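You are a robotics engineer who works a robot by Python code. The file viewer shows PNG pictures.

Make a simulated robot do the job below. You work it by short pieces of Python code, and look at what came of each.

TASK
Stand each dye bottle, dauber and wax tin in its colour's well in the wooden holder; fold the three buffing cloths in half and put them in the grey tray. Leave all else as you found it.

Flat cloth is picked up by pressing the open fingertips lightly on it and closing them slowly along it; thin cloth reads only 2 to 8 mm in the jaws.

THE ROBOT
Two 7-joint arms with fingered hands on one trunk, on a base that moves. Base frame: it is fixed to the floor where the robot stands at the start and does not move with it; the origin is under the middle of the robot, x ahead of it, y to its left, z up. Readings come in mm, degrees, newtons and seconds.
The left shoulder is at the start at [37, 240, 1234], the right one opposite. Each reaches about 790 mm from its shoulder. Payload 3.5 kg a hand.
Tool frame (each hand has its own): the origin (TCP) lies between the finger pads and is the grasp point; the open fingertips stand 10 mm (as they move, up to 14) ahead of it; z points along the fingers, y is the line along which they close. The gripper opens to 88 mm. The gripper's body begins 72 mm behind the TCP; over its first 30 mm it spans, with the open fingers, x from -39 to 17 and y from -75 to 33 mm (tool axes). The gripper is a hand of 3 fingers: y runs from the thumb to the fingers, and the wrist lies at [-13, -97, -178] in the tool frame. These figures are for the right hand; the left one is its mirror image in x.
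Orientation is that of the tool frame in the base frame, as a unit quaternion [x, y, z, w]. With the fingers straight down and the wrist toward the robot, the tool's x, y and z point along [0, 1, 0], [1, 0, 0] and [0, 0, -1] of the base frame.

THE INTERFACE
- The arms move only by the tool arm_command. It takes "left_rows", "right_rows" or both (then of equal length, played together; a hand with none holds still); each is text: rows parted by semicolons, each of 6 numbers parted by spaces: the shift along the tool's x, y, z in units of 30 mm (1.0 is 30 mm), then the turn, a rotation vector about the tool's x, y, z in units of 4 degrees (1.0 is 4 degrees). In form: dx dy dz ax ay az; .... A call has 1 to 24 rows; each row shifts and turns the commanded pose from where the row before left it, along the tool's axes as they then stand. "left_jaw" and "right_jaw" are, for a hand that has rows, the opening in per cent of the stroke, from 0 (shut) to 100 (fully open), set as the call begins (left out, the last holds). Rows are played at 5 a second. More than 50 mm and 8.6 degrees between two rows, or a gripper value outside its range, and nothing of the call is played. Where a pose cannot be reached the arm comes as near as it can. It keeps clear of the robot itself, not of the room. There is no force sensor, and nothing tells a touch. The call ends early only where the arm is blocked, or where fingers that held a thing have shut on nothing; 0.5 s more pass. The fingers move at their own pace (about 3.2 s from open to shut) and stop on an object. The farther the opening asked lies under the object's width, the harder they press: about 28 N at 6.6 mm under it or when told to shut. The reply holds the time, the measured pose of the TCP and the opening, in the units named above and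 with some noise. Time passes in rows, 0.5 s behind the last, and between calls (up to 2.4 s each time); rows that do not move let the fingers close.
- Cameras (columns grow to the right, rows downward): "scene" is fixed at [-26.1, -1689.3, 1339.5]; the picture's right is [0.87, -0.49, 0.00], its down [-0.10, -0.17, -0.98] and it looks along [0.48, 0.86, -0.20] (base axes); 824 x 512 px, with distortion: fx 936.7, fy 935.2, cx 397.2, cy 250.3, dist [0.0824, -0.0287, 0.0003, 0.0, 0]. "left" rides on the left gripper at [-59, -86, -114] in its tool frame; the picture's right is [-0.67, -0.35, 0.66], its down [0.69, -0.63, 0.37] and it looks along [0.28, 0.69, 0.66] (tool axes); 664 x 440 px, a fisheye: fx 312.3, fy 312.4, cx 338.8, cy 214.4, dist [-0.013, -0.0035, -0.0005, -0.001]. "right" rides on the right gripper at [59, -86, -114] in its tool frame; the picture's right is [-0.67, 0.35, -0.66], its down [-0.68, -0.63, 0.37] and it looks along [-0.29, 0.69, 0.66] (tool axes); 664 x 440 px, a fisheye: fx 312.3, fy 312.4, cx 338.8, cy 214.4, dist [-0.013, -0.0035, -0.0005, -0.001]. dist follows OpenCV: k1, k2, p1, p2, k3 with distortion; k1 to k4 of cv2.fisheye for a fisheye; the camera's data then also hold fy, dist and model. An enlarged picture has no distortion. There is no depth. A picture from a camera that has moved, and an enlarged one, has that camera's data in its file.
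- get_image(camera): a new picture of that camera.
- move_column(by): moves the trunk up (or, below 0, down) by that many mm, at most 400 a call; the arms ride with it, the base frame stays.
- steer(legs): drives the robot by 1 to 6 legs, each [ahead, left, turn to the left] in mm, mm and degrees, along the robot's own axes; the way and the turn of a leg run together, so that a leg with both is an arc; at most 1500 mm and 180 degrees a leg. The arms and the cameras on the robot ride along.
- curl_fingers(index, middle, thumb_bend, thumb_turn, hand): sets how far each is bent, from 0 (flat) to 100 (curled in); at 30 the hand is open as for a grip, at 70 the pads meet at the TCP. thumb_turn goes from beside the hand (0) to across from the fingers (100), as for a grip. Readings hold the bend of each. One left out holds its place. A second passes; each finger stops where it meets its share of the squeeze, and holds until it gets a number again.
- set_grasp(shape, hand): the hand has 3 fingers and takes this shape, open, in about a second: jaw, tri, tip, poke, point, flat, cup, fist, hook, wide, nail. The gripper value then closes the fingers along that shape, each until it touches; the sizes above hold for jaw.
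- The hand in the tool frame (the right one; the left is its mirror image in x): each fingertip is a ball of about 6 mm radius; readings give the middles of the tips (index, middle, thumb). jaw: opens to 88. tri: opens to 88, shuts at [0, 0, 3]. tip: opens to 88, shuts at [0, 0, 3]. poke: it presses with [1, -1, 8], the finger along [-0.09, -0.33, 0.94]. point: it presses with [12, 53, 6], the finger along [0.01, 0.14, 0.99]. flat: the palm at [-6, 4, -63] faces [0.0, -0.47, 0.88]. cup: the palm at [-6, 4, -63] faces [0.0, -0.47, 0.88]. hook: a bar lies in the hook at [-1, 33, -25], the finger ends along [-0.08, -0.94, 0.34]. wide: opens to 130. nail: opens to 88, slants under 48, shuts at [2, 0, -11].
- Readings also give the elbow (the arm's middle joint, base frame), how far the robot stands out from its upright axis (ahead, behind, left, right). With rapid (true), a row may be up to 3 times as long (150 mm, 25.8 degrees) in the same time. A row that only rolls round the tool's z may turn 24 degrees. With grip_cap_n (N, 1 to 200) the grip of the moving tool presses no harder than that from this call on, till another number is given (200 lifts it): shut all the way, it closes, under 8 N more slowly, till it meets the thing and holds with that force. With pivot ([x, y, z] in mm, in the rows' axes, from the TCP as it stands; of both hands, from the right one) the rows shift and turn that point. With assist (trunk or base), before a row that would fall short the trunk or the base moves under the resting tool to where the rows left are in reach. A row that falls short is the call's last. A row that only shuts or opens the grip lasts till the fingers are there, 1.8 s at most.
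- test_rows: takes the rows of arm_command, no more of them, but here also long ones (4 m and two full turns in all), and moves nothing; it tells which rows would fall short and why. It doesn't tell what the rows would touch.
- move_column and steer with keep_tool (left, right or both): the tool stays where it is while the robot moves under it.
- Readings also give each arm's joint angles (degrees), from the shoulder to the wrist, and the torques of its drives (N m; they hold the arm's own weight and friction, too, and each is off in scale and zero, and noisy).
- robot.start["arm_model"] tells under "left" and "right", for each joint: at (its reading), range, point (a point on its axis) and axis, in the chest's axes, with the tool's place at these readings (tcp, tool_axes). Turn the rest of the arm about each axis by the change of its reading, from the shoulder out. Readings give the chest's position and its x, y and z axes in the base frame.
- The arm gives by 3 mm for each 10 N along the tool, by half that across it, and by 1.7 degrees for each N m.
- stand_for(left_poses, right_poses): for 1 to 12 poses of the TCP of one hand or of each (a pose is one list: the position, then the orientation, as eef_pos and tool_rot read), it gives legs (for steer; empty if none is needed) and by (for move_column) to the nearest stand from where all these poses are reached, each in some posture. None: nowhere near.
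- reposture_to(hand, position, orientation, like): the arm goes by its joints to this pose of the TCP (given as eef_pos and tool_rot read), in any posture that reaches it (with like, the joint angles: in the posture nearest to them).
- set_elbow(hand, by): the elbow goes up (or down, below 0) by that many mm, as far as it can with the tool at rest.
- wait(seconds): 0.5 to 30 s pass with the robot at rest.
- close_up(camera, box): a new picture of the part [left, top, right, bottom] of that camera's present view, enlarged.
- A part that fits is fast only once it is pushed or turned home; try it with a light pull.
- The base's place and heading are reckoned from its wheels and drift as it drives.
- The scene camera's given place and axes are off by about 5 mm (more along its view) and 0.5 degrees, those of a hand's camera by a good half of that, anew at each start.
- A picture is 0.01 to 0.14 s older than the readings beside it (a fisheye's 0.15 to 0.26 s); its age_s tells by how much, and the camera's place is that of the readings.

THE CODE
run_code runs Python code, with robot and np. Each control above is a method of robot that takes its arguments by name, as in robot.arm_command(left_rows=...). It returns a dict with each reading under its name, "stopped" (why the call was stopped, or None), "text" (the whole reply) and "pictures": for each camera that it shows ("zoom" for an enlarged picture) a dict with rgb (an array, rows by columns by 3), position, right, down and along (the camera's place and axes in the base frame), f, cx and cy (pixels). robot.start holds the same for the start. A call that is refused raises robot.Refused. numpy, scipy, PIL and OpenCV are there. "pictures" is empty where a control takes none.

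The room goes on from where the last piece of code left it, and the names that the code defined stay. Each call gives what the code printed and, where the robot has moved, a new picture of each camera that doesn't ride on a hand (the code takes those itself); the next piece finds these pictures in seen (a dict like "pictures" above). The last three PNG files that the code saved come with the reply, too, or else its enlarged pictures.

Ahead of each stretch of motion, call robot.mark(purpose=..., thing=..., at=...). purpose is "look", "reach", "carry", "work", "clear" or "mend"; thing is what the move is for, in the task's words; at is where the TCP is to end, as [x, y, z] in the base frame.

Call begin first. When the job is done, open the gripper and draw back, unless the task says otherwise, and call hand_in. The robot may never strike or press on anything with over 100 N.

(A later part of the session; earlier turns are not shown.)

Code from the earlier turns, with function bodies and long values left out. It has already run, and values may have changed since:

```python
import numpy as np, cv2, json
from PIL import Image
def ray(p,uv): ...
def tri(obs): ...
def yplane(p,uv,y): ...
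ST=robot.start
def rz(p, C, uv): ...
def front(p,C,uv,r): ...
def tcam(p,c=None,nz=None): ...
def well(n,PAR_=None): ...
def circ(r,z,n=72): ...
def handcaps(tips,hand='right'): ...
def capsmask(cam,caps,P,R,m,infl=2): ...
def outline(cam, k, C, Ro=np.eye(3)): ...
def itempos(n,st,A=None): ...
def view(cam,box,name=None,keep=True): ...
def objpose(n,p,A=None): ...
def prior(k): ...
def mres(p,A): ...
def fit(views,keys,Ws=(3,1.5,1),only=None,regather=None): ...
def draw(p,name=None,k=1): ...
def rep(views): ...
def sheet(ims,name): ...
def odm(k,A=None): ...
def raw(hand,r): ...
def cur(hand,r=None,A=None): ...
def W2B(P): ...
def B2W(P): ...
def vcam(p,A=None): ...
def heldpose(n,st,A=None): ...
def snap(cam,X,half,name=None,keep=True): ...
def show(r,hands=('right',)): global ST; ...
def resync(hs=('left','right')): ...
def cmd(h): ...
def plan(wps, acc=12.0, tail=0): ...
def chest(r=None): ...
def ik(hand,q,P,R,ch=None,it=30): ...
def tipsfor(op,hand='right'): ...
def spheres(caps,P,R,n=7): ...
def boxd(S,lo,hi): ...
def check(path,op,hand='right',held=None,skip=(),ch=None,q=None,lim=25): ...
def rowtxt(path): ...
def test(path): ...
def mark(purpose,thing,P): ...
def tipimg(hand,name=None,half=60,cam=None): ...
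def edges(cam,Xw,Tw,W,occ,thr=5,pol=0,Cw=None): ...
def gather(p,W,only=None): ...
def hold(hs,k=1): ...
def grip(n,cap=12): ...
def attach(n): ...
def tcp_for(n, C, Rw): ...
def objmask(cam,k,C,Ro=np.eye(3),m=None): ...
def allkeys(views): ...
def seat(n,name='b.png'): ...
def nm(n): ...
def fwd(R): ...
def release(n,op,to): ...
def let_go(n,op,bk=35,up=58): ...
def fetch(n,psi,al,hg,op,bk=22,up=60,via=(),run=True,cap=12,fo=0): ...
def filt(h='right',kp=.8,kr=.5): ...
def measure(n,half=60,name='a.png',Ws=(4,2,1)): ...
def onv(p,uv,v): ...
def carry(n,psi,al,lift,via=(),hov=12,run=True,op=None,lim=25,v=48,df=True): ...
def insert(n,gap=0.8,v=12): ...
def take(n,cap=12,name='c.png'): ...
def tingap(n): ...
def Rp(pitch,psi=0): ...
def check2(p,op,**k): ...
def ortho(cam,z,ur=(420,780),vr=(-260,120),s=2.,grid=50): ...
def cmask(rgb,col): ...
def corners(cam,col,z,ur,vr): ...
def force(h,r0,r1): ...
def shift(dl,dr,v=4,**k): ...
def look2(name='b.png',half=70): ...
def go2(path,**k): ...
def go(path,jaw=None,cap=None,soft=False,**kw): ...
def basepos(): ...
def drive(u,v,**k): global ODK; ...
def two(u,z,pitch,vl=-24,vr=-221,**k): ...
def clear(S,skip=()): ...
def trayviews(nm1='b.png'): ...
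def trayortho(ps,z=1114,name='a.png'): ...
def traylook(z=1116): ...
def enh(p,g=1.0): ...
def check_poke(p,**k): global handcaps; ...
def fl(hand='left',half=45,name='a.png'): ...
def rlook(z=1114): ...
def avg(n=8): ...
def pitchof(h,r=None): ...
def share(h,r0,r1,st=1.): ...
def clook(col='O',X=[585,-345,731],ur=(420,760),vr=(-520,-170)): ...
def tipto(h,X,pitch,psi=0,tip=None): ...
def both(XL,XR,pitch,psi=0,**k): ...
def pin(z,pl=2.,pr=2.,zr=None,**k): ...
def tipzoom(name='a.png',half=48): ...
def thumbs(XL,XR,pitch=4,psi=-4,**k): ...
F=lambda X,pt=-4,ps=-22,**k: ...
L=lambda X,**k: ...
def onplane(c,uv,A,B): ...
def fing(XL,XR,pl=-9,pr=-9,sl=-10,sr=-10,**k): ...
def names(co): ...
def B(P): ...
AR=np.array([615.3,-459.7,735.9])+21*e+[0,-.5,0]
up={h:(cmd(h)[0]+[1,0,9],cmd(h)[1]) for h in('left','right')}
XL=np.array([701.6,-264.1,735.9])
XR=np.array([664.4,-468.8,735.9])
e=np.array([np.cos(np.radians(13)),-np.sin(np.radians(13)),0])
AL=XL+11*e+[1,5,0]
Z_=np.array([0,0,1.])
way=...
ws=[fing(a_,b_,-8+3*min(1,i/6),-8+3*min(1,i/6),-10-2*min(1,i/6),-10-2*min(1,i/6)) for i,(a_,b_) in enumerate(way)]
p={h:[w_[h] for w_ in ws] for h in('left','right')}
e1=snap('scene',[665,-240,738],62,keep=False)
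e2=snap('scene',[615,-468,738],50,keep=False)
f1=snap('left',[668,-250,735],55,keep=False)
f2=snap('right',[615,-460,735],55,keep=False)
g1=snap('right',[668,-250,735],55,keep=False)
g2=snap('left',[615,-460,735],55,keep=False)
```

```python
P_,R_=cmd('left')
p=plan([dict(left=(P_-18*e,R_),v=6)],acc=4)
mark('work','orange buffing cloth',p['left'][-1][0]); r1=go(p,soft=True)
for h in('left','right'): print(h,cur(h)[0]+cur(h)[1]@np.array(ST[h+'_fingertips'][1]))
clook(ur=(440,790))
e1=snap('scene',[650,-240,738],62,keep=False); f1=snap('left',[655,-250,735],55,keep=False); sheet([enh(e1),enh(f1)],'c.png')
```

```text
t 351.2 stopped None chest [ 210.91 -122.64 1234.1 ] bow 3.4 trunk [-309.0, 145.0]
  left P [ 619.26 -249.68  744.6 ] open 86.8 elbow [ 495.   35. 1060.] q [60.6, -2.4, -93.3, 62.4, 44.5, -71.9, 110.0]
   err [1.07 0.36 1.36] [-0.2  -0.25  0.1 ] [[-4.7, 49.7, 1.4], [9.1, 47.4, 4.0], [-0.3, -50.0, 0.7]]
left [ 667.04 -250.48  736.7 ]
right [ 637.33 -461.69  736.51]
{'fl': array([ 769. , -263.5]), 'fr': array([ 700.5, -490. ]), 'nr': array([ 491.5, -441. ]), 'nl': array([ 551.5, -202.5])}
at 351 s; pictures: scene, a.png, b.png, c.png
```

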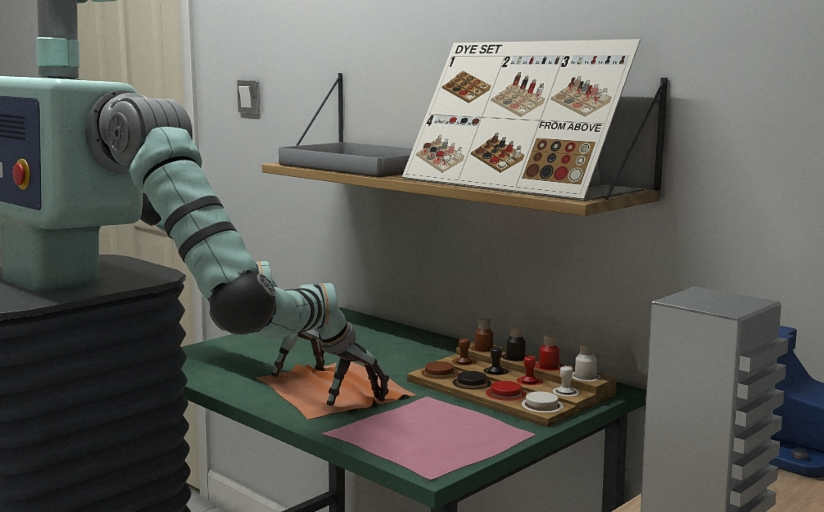

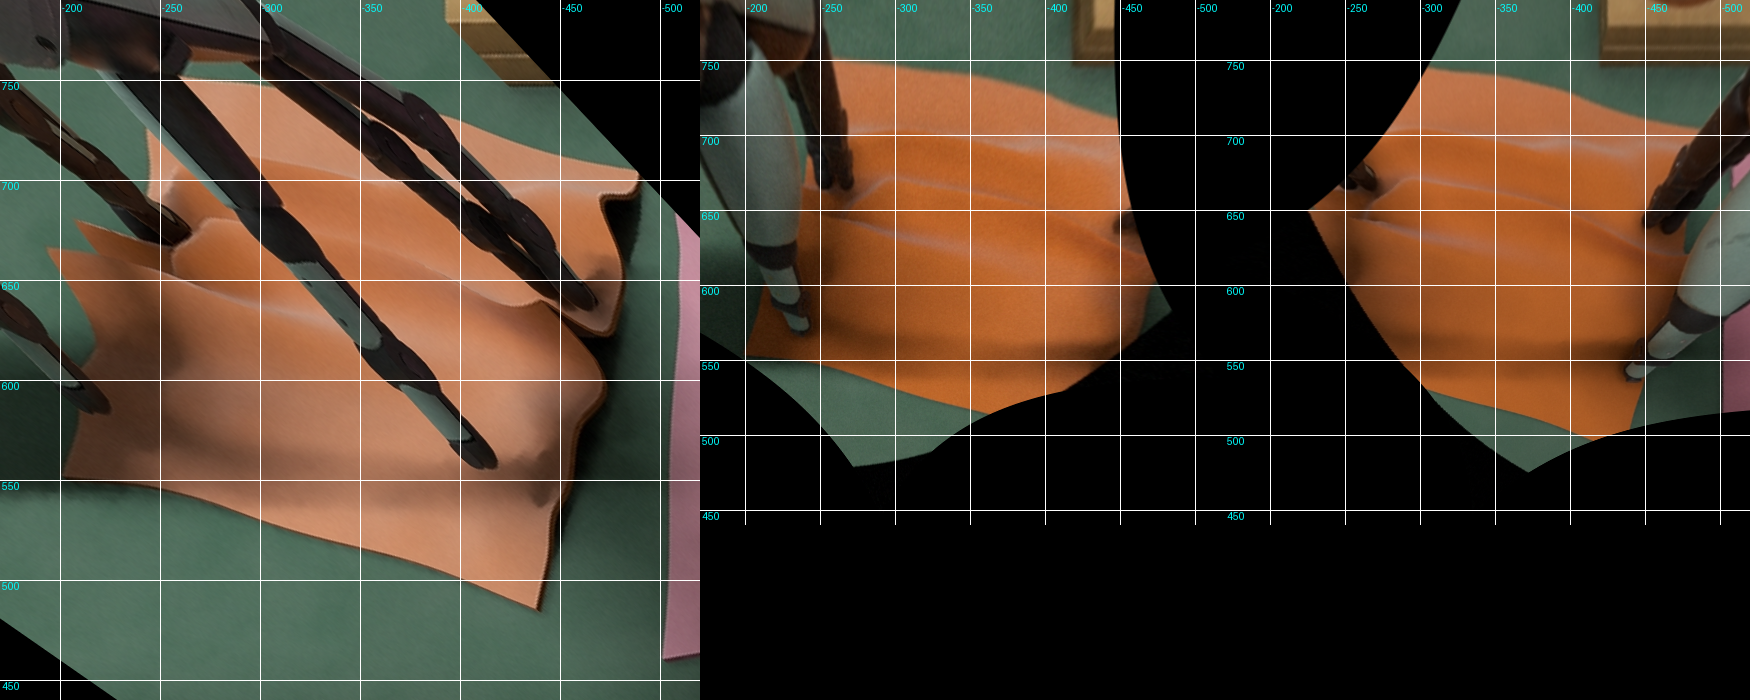

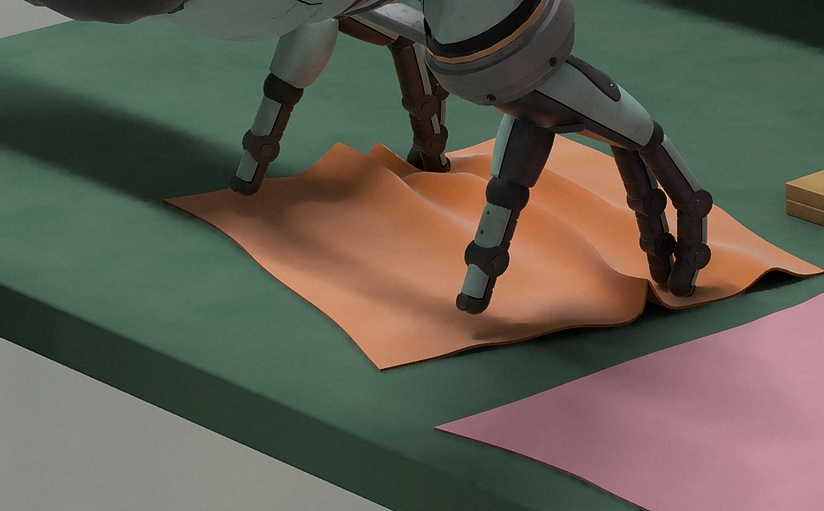

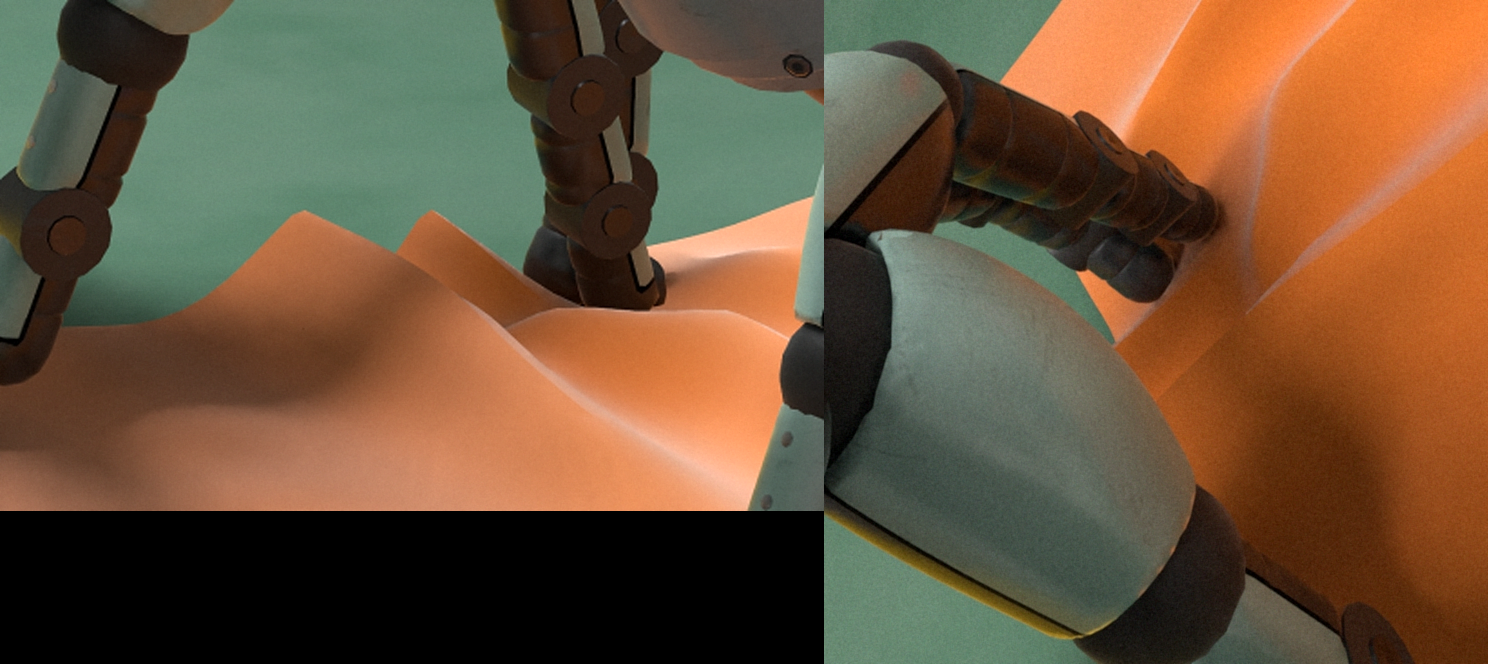

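```python
for h in('left','right'): filt(h,.5,.5)
GL=np.array([646.5,-245.5,745.5]); GR=np.array([610.5,-457,745.5]); tgt={'left':(GL,47),'right':(GR,33)}
p={}
for h in('left','right'):
    P0,R0=cmd(h); G,op=tgt[h]; nrow=(86-op)/5.4; rows=[]
    for i in range(1,12):
        f=min(1,i/nrow); zf=min(1,i/2); Pn=P0+(G-P0)*f; pit=-5+6*f
        Pn[2]=742.2+3.3*zf+max(0,-pit)*np.pi/180*(48-27*f)-0.0
        rows.append((Pn,Rp(pit,-12-f)))
    p[h]=rows
print([x[0].round(1) for x in p['left']][:4])
if check2(p,50,lim=30):
    mark('reach','orange buffing cloth',GL); r0=go(p,jaw={'left':47,'right':33},soft=True)
    clook(ur=(440,790))
    e1=snap('scene',GL+[0,0,-5],55,keep=False); e2=snap('scene',GR+[0,0,-5],50,keep=False); sheet([enh(e1),enh(e2)],'b.png')
    sheet([tipimg('left',half=45),tipimg('right',half=45)],'c.png')
```

```text
[array([ 622.6, -249.3,  747.1]), array([ 626.4, -248.7,  747.9]), array([ 630.3, -248.1,  747.1]), array([ 634.1, -247.4,  746.5])]
left rows 11 ik err 0.1 elbow z [1062, 1062, 1062, 1062, 1062, 1062, 1062, 1062, 1062, 1062, 1062] q [ 61.  -2. -95.  60.  38. -67. 111.]
   ['hand-table 2 @1']
right rows 11 ik err 0.1 elbow z [1007, 1007, 1006, 1006, 1006, 1005, 1005, 1004, 1004, 1004, 1004] q [ -0.  44. -27. 102.  22. -61.  71.]
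   ['hand-table 2 @1']
TEST every row is in reach
t 353.8 stopped None chest [ 211.3  -123.07 1233.3 ] bow 3.4 trunk [-309.0, 145.0]
  left P [ 645.68 -245.21  743.5 ] open 46.9 elbow [ 493.   39. 1054.] q [59.1, -1.7, -91.8, 60.2, 36.6, -68.4, 108.1]
  right P [ 609.55 -457.61  744.5 ] open 33.3 elbow [ 260. -564. 1008.] q [-0.1, 44.8, -27.7, 102.6, 22.6, -60.8, 72.3]
   err [-0.82  0.29 -2.  ] [ 0.3   0.62 -0.21] [[-5.5, 29.2, 2.0], [8.7, 28.6, 3.0], [0.6, -29.4, 2.4]]
   err [-0.95 -0.61 -1.  ] [0.06 0.35 0.11] [[5.1, 22.1, 3.4], [-8.9, 22.9, 2.9], [-0.3, -22.9, 2.8]]
{'fl': array([ 747.5, -248. ]), 'fr': array([ 701. , -488.5]), 'nr': array([ 491.5, -440.5]), 'nl': array([ 551., -203.])}
at 354 s; pictures: scene, a.png, b.png, c.png
```

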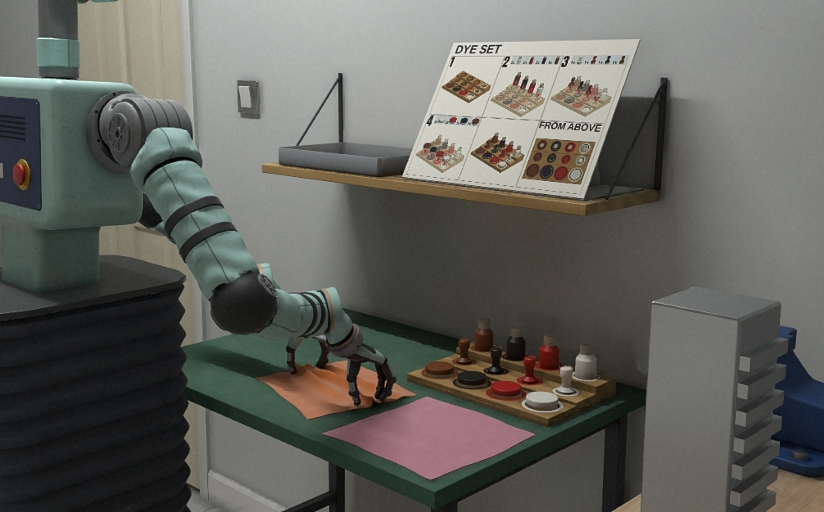

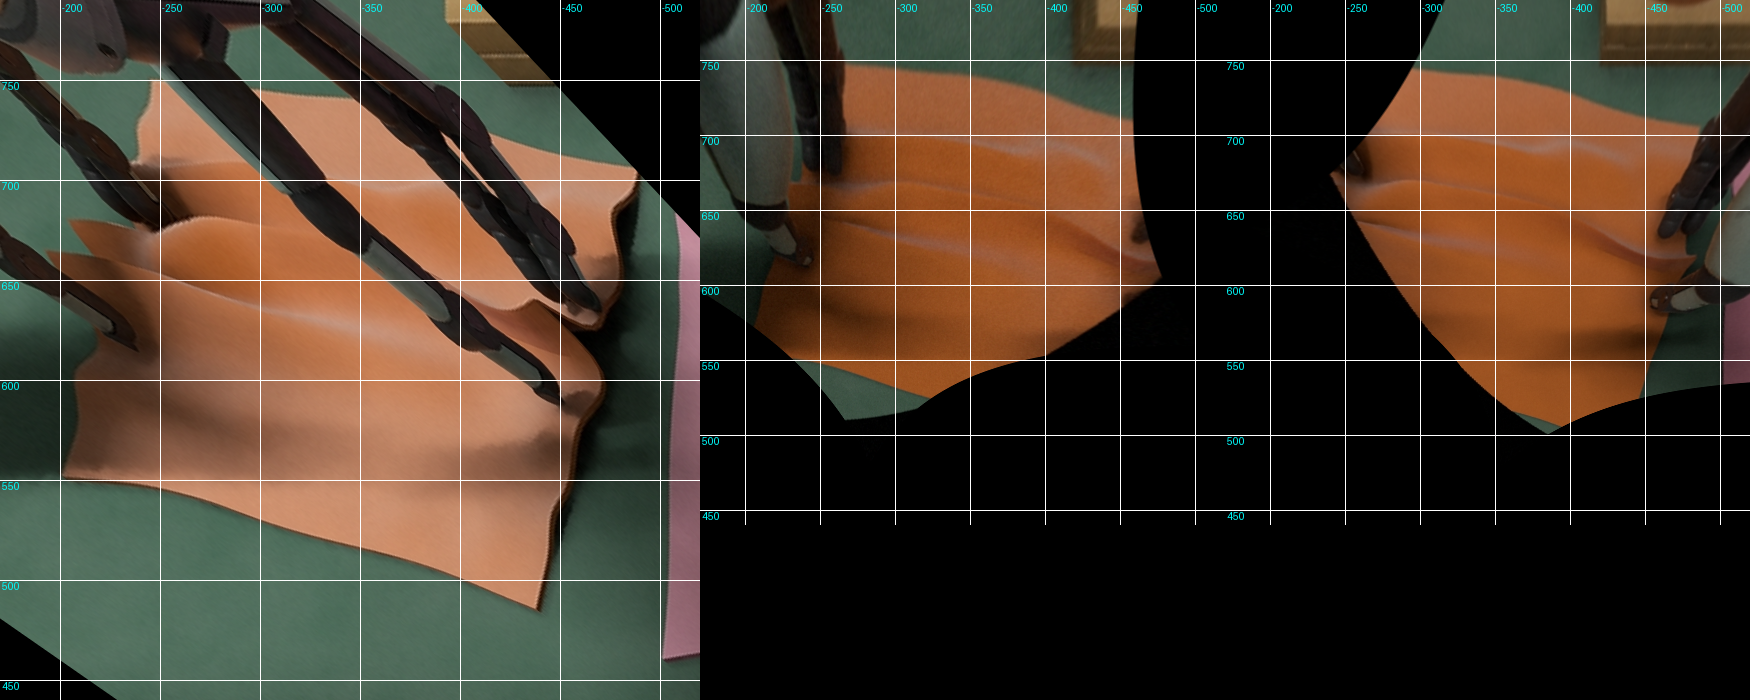

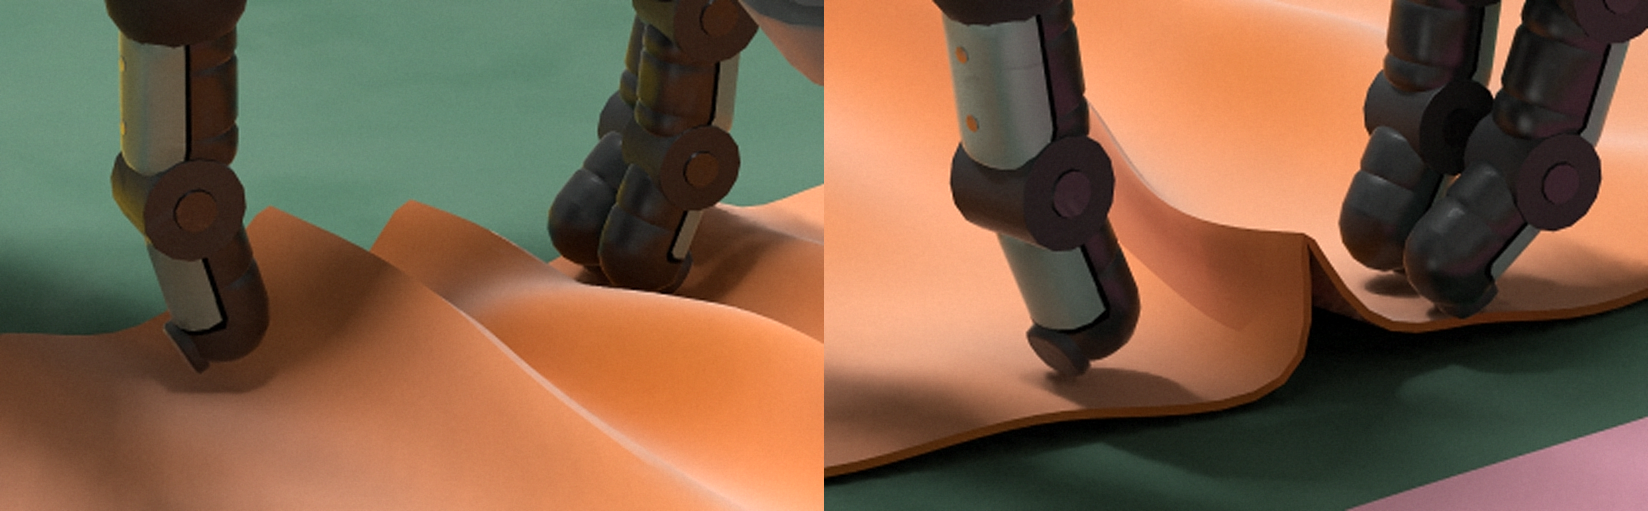

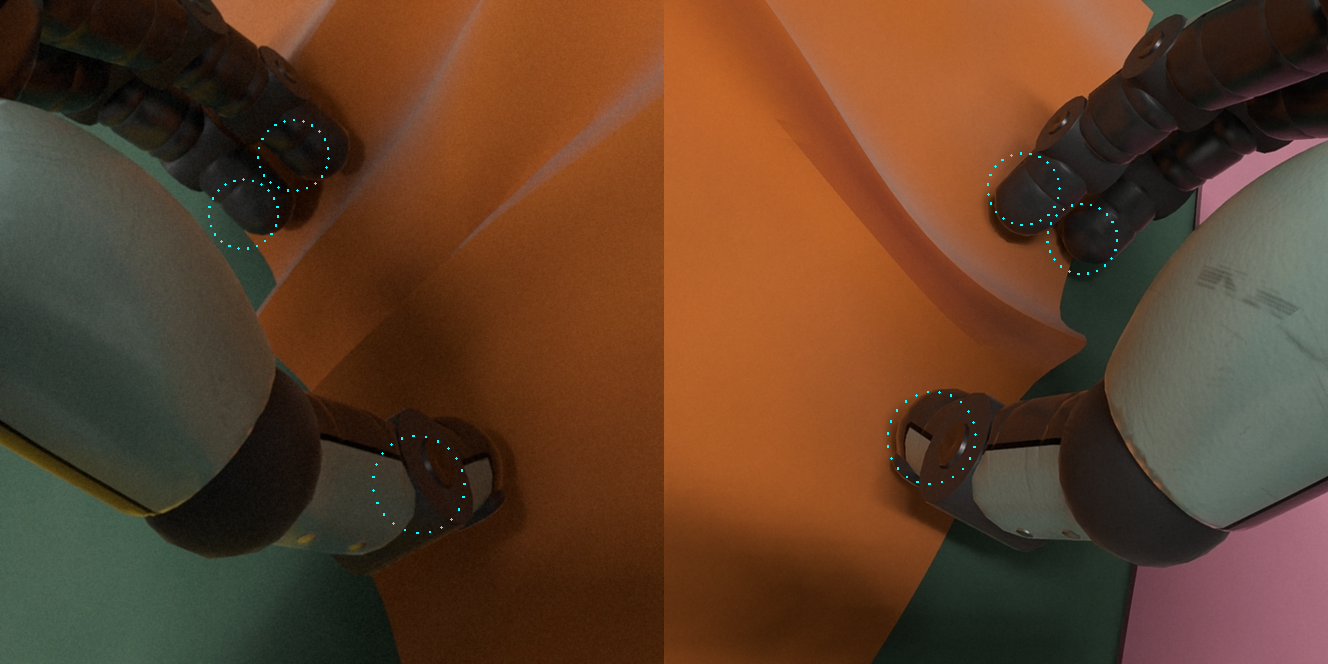

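```python
w={'left':(cmd('left')[0]+[1,0,-2.3],cmd('left')[1]),'right':(cmd('right')[0]+3*e+[0,1,-3.1],cmd('right')[1])}
mark('reach','orange buffing cloth',w['left'][0]); r4=go({h:[v]*10 for h,v in w.items()},jaw=0,cap=25,soft=True)
for h in('left','right'): print(h,'F',force(h,r0,r4).round(1))
clook(ur=(440,790))
e1=snap('scene',GL+[0,0,0],55,keep=False); e2=snap('scene',GR+[0,0,0],50,keep=False); sheet([enh(e1),enh(e2)],'b.png'); look2('c.png',35)
```

```text
t 356.2 stopped None chest [ 210.96 -122.45 1233.3 ] bow 3.4 trunk [-309.0, 145.0]
  left P [ 646.99 -244.66  743.  ] open 0.0 elbow [ 493.   38. 1054.] q [59.1, -1.9, -91.8, 59.7, 36.5, -68.0, 107.8]
  right P [ 612.97 -456.62  741.8 ] open 0.0 elbow [ 264. -562. 1006.] q [0.5, 44.3, -28.0, 101.4, 22.3, -60.3, 72.0]
   err [-0.51  0.84 -0.2 ] [ 0.3   0.62 -0.21] [[-4.2, 5.2, 4.0], [7.4, 3.4, 4.3], [-1.6, -12.8, 2.5]]
   err [-0.46  0.05 -0.6 ] [0.06 0.35 0.11] [[6.0, 2.6, 4.2], [-9.5, 2.4, 4.4], [-1.1, -5.9, 2.9]]
left F [0.5 1.5 4.1]
right F [-1.2  0.5  5.3]
{'fl': array([ 700.5, -203.5]), 'fr': array([ 618. , -459.5]), 'nr': array([ 494.5, -438.5]), 'nl': array([ 567.5, -205.5])}
at 357 s; pictures: scene, a.png, b.png, c.png
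```

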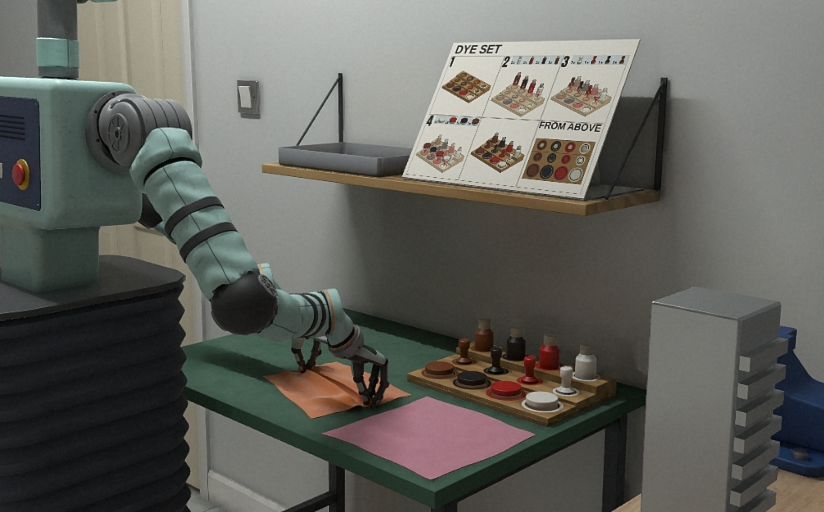

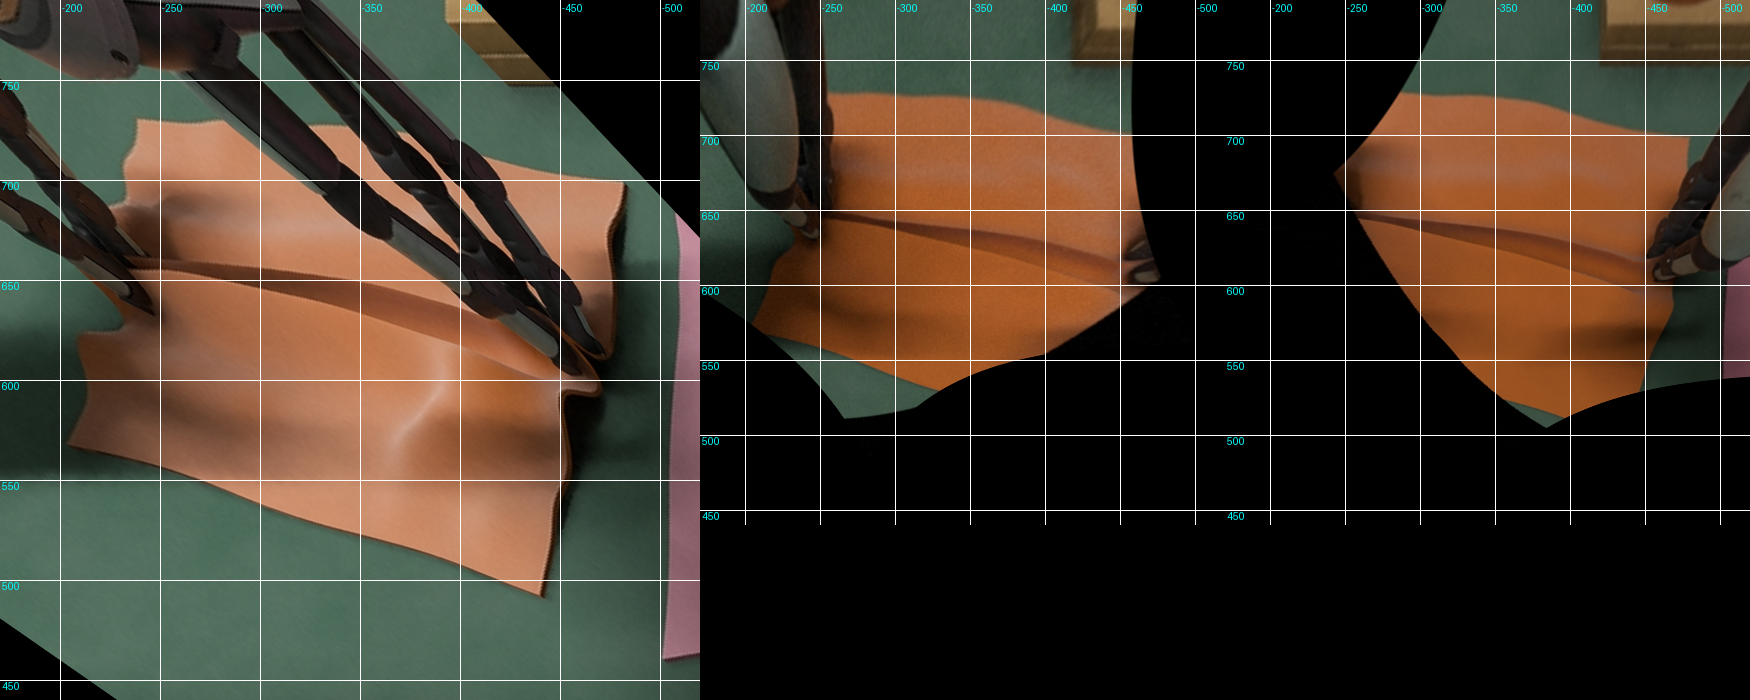

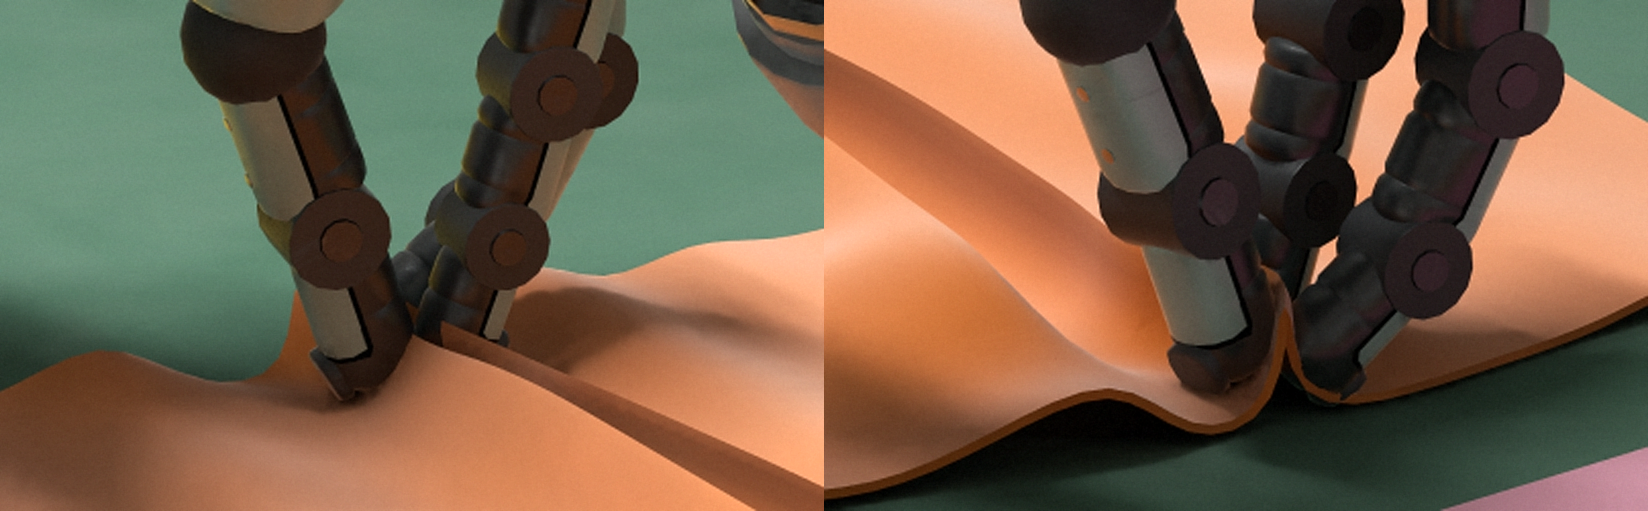

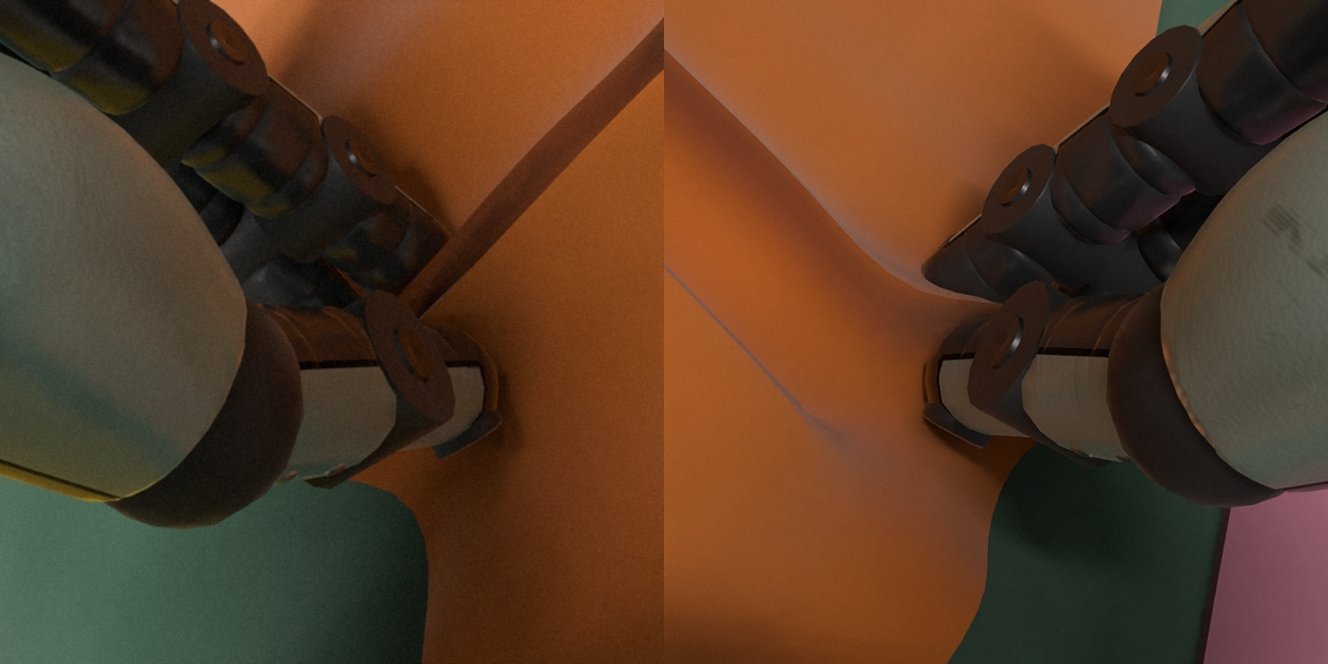

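```python
for h in('left','right'): filt(h,.5,.5)
def pair(c,psi,pitch,d=216,**k):
    c=np.array(c,float); n=np.array([-np.sin(np.radians(psi)),np.cos(np.radians(psi)),0])
    return dict(left=(c+n*d/2,Rp(pitch,psi)),right=(c-n*d/2,Rp(pitch,psi)),**k)
PL,PR=cmd('left')[0],cmd('right')[0]; print(np.linalg.norm(PL-PR),np.degrees(np.arctan2(-(PL-PR)[0],(PL-PR)[1])))
w1=dict(left=(PL+[-2,0,60],Rp(1,-12)),right=(PR+[-2,0,60],Rp(1,-12)),v=12,b=30)
p=plan([w1,pair([620,-335,900],-7,4,v=22,b=50),pair([650,-200,1040],0,20,v=36,b=70),pair([690,-124,1200],0,38,v=36)],acc=6)
if check2(p,2,lim=50):
    mark('carry','orange buffing cloth',[880,-16,1135]); r1=go(p,soft=True)
    s=snap('scene',[700,-124,1140],190,keep=False); Image.fromarray(s['rgb']).save('a.png'); look2('b.png',120)
```

```text
214.29533145915573 -9.14251734315929
left rows 23 ik err 0.3 elbow z [1055, 1059, 1062, 1066, 1070, 1074, 1079, 1083, 1087, 1092, 1097, 1102, 1108, 1115, 1124, 1137, 1152, 1169, 1184, 1196, 1205, 1211, 1214] q [  72.   51.  -52.  138.   63. -128.  126.]
   ['hand-table 5 @1']
right rows 23 ik err 0.3 elbow z [1006, 1010, 1014, 1018, 1023, 1029, 1036, 1044, 1050, 1053, 1050, 1042, 1034, 1028, 1025, 1025, 1029, 1036, 1044, 1053, 1060, 1066, 1069] q [  51.   25.  -27.  137.   47. -135.   94.]
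   ['hand-table 4 @1']
TEST every row is in reach
t 361.6 stopped None chest [ 211.93 -120.55 1234.2 ] bow 3.4 trunk [-309.0, 145.0]
  left P [ 689.83  -13.91 1198.8 ] open 0.0 elbow [ 523.  276. 1213.] q [71.8, 51.1, -51.3, 138.4, 63.7, -129.5, 125.9]
  right P [ 690.69 -229.51 1198.8 ] open 0.0 elbow [ 502. -435. 1068.] q [50.4, 24.5, -26.9, 137.2, 47.7, -136.6, 94.1]
   err [-0.17  2.09 -1.2 ] [-0.12  0.27 -0.1 ] [[-4.6, 0.5, 2.6], [10.0, -1.8, 3.4], [-2.4, -10.9, 3.0]]
   err [ 0.69  2.49 -1.2 ] [-0.07  0.26 -0.25] [[5.2, 2.7, 2.9], [-9.3, 2.0, 4.2], [-0.6, -6.8, 2.8]]
at 362 s; pictures: scene, a.png, b.png
```

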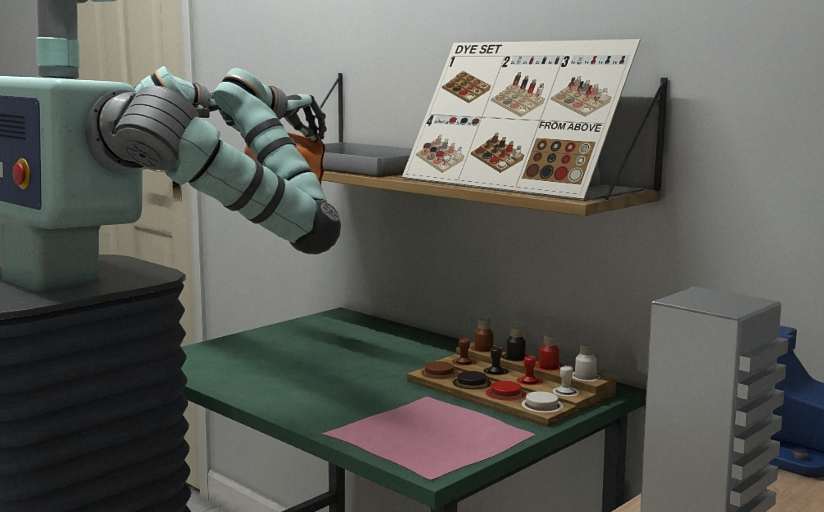

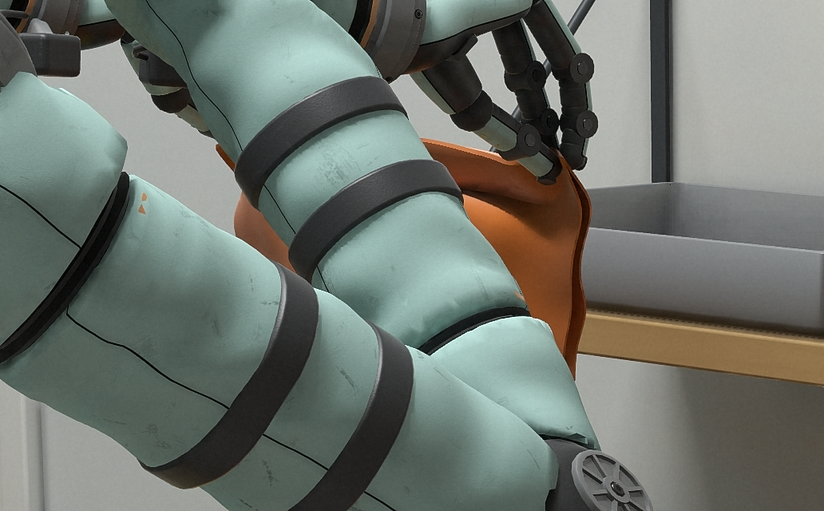

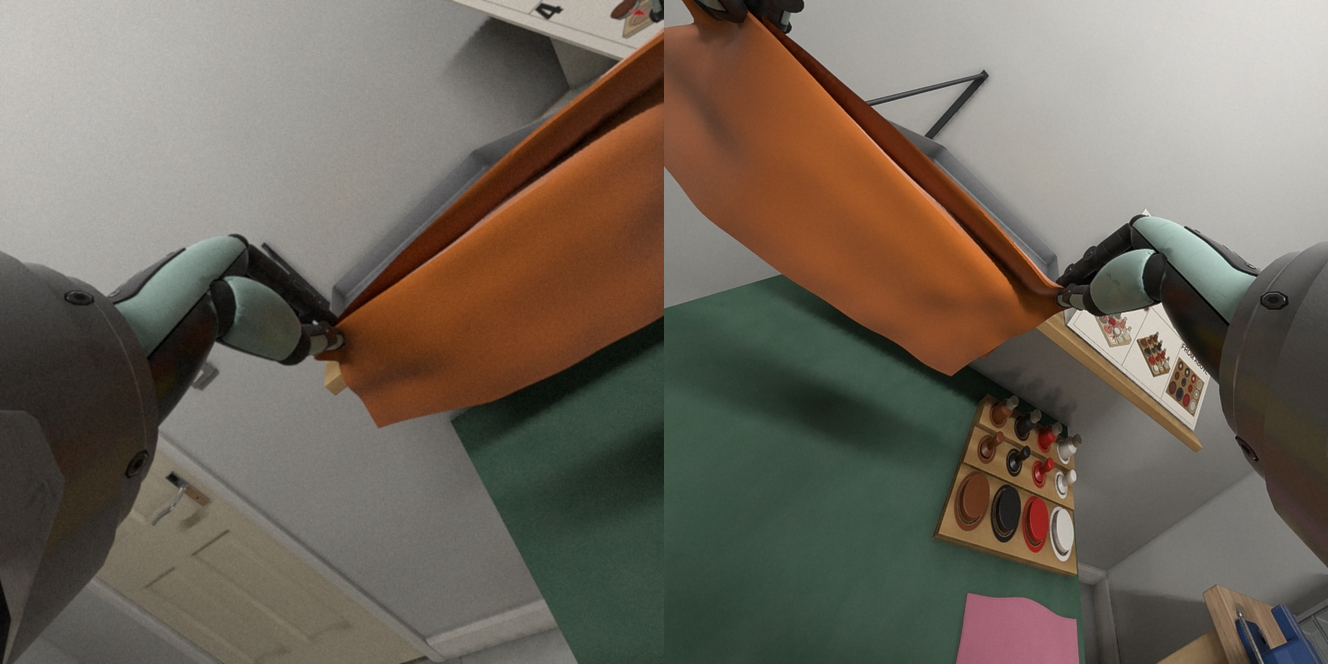

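```python
p=plan([two(735,1305,48,vl=-17,vr=-233,v=36,b=70),two(952,1296,42,vl=-17,vr=-233,v=34,b=14),two(955,1268,40,vl=-17,vr=-233,v=12)],acc=7)
if check2(p,2,lim=60):
    r1=go(p,soft=True)
    s=snap('scene',[950,-124,1200],170,keep=False); Image.fromarray(s['rgb']).save('a.png')
    fa=snap('left',[965,-70,1170],130,keep=False); fb=snap('right',[965,-180,1170],130,keep=False); sheet([enh(fa),enh(fb)],'b.png')
```

```text
left rows 16 ik err 0.3 elbow z [1214, 1220, 1229, 1241, 1253, 1260, 1263, 1265, 1268, 1271, 1274, 1277, 1278, 1276, 1272, 1269] q [ 89.  37. -57.  69.  42. -66.  80.]
   ['hand-wall 59 @16']
right rows 16 ik err 0.3 elbow z [1073, 1081, 1093, 1111, 1134, 1154, 1168, 1180, 1192, 1204, 1214, 1221, 1226, 1225, 1221, 1219] q [ 80.  30. -36.  69.  33. -70.  66.]
   ['hand-wall 59 @16', 'hand-sheet 60 @16']
TEST every row is in reach
t 366.1 stopped None chest [ 213.47 -120.99 1234.3 ] bow 3.5 trunk [-309.0, 145.0]
  left P [ 955.81  -14.96 1265.6 ] open 0.0 elbow [ 562.  190. 1270.] q [89.3, 37.9, -57.2, 69.7, 42.3, -66.7, 80.1]
  right P [ 955.19 -230.65 1267.3 ] open 0.0 elbow [ 565. -409. 1216.] q [79.8, 29.0, -34.7, 69.8, 32.8, -71.8, 66.2]
   err [ 0.81  2.04 -2.4 ] [-0.14  0.35  0.16] [[-4.6, 0.5, 2.6], [10.0, -1.8, 3.4], [-2.4, -10.9, 3.0]]
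   err [ 0.19  2.35 -0.7 ] [-0.04 -0.07 -0.05] [[5.2, 2.7, 2.9], [-9.3, 2.0, 4.2], [-0.6, -6.8, 2.8]]
at 367 s; pictures: scene, a.png, b.png
```

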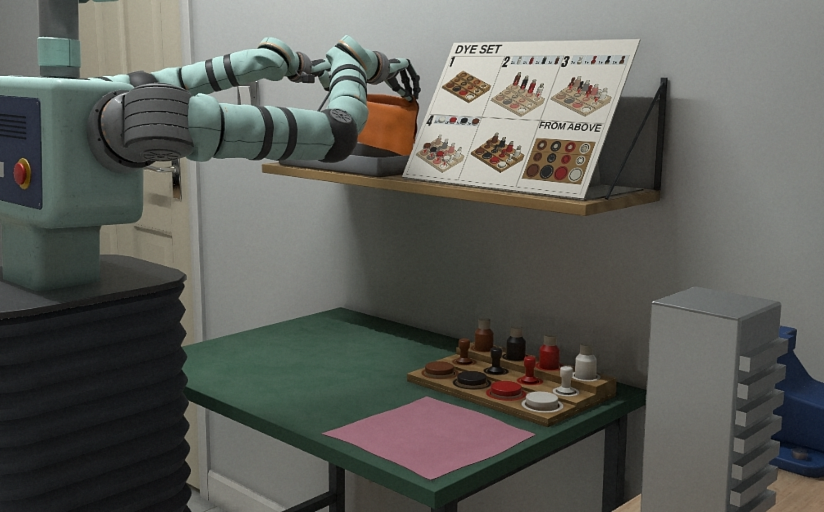

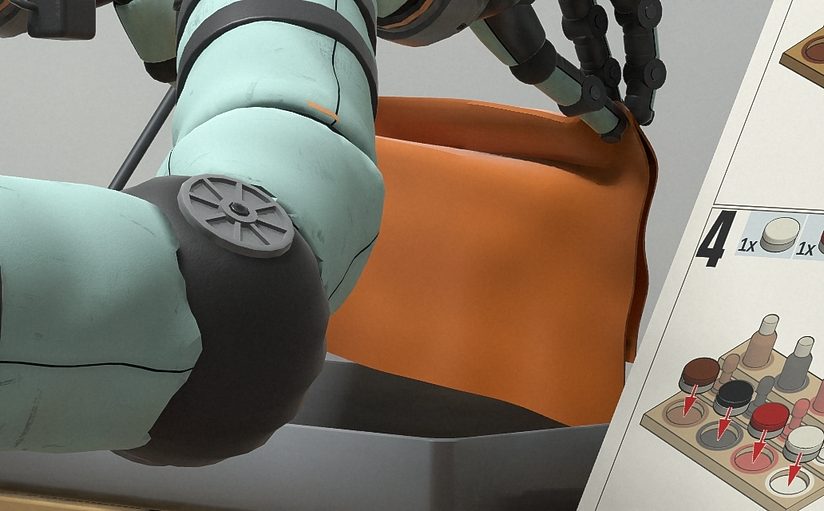

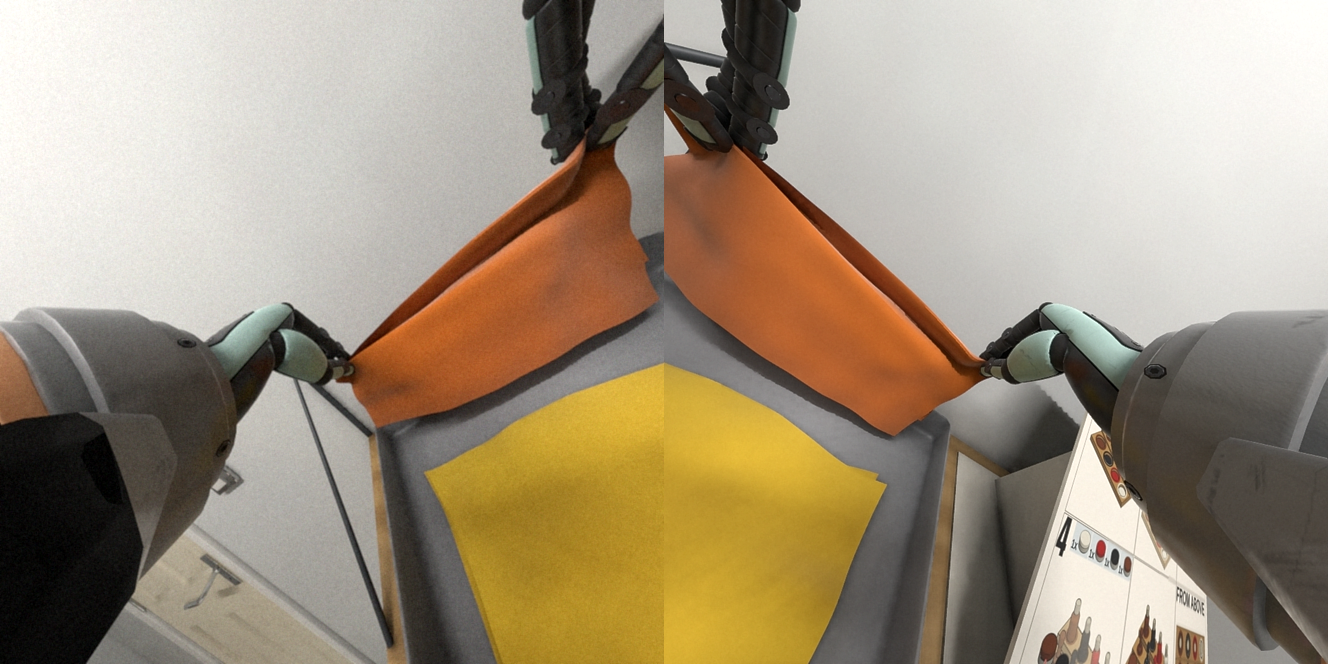

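```python
ca,cb,cs_=vcam(fa),vcam(fb),vcam(s)
print('near R',tri([(ca,(657,300)),(cb,(893-664,435))]))
print('far R',tri([(ca,(648,262)),(cb,(925-664,418)),(cs_,(635,362))]))
for u in(960,970,980):
    o,d=ray(ca,(378,427)); print('near L',o+d*(u-o[0])/d[0])
f2=snap('right',[965,-20,1165],50,keep=False); f1=snap('left',[965,-20,1165],50,keep=False); sheet([enh(f1),enh(f2)],'a.png')
```

```text
near R (array([ 970.17, -224.21, 1132.47]), [0.5, 0.5])
far R (array([ 969.44, -232.87, 1165.24]), [2.4, 5.0, 2.7])
near L [ 960.      9.77 1179.49]
near L [ 970.     15.74 1171.09]
near L [ 980.     21.72 1162.7 ]
at 367 s; pictures: a.png
```

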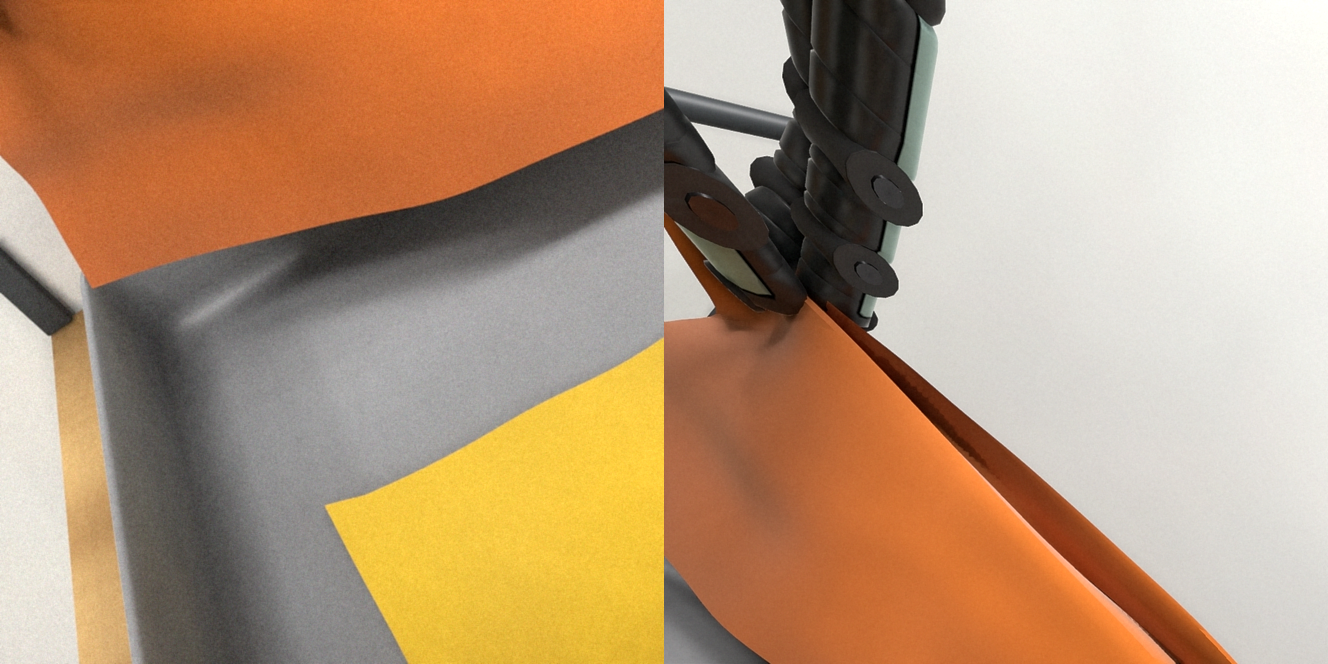

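```python
for h in('left','right'): filt(h,.8,.5)
def tw(ul,ur,z,pitch,**k): return dict(left=(np.array([ul,-23,z-2.],float),Rp(pitch)),right=(np.array([ur,-239,z],float),Rp(pitch)),**k)
p=plan([tw(957,957,1249,40,v=9,b=5),tw(952,936,1224,38,v=9,ve=3)],acc=5)
if check2(p,2,lim=40):
    mark('carry','orange buffing cloth',[877,-23,1134]); r1=go(p,soft=True)
    p=plan([tw(956,956,1217,37,v=8,ve=2)],acc=4); r1=go(p,soft=True)
    s=snap('scene',[950,-180,1170],120,keep=False); Image.fromarray(s['rgb']).save('a.png')
    fa=snap('left',[965,-90,1140],130,keep=False); fb=snap('right',[965,-180,1140],110,keep=False); sheet([enh(fa),enh(fb)],'b.png')
```

```text
left rows 7 ik err 0.1 elbow z [1266, 1262, 1258, 1255, 1252, 1250, 1248] q [ 86.  36. -59.  71.  39. -66.  83.]
   []
right rows 7 ik err 0.1 elbow z [1212, 1208, 1203, 1198, 1192, 1187, 1183] q [ 73.  31. -35.  77.  32. -75.  69.]
   []
TEST every row is in reach
t 369.2 stopped None chest [ 213.47 -120.99 1234.3 ] bow 3.5 trunk [-309.0, 145.0]
  left P [ 952.3   -23.42 1222.3 ] open 0.0 elbow [ 563.  189. 1247.] q [85.3, 36.4, -57.5, 71.5, 39.0, -67.1, 83.1]
  right P [ 936.43 -239.23 1223.4 ] open 0.0 elbow [ 556. -428. 1183.] q [72.9, 30.5, -34.1, 77.9, 32.5, -75.2, 68.5]
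   err [ 0.3  -0.42  0.3 ] [-0.31 -0.15  0.03] [[-4.6, 0.5, 2.6], [11.0, -1.1, 3.7], [-2.4, -10.9, 3.0]]
   err [ 0.43 -0.23 -0.6 ] [-0.14 -0.02  0.09] [[5.2, 2.7, 2.9], [-9.3, 2.0, 4.2], [-0.6, -6.8, 2.8]]
t 370.7 stopped None chest [ 213.66 -121.05 1234.5 ] bow 3.5 trunk [-309.0, 145.0]
  left P [ 956.25  -23.11 1215.6 ] open 0.0 elbow [ 564.  185. 1246.] q [85.4, 35.7, -57.7, 69.7, 39.7, -66.1, 81.8]
  right P [ 956.43 -238.51 1216.2 ] open 0.0 elbow [ 560. -419. 1194.] q [75.4, 29.6, -36.2, 70.7, 32.4, -69.8, 67.0]
   err [ 0.25 -0.11  0.6 ] [-0.2  -0.02 -0.07] [[-4.6, 0.5, 2.6], [10.2, -0.7, 2.9], [-2.4, -10.9, 3.0]]
   err [ 0.43  0.49 -0.8 ] [ 0.22 -0.11  0.17] [[5.2, 2.7, 2.9], [-9.3, 2.0, 4.2], [-0.6, -6.8, 2.8]]
at 371 s; pictures: scene, a.png, b.png
```

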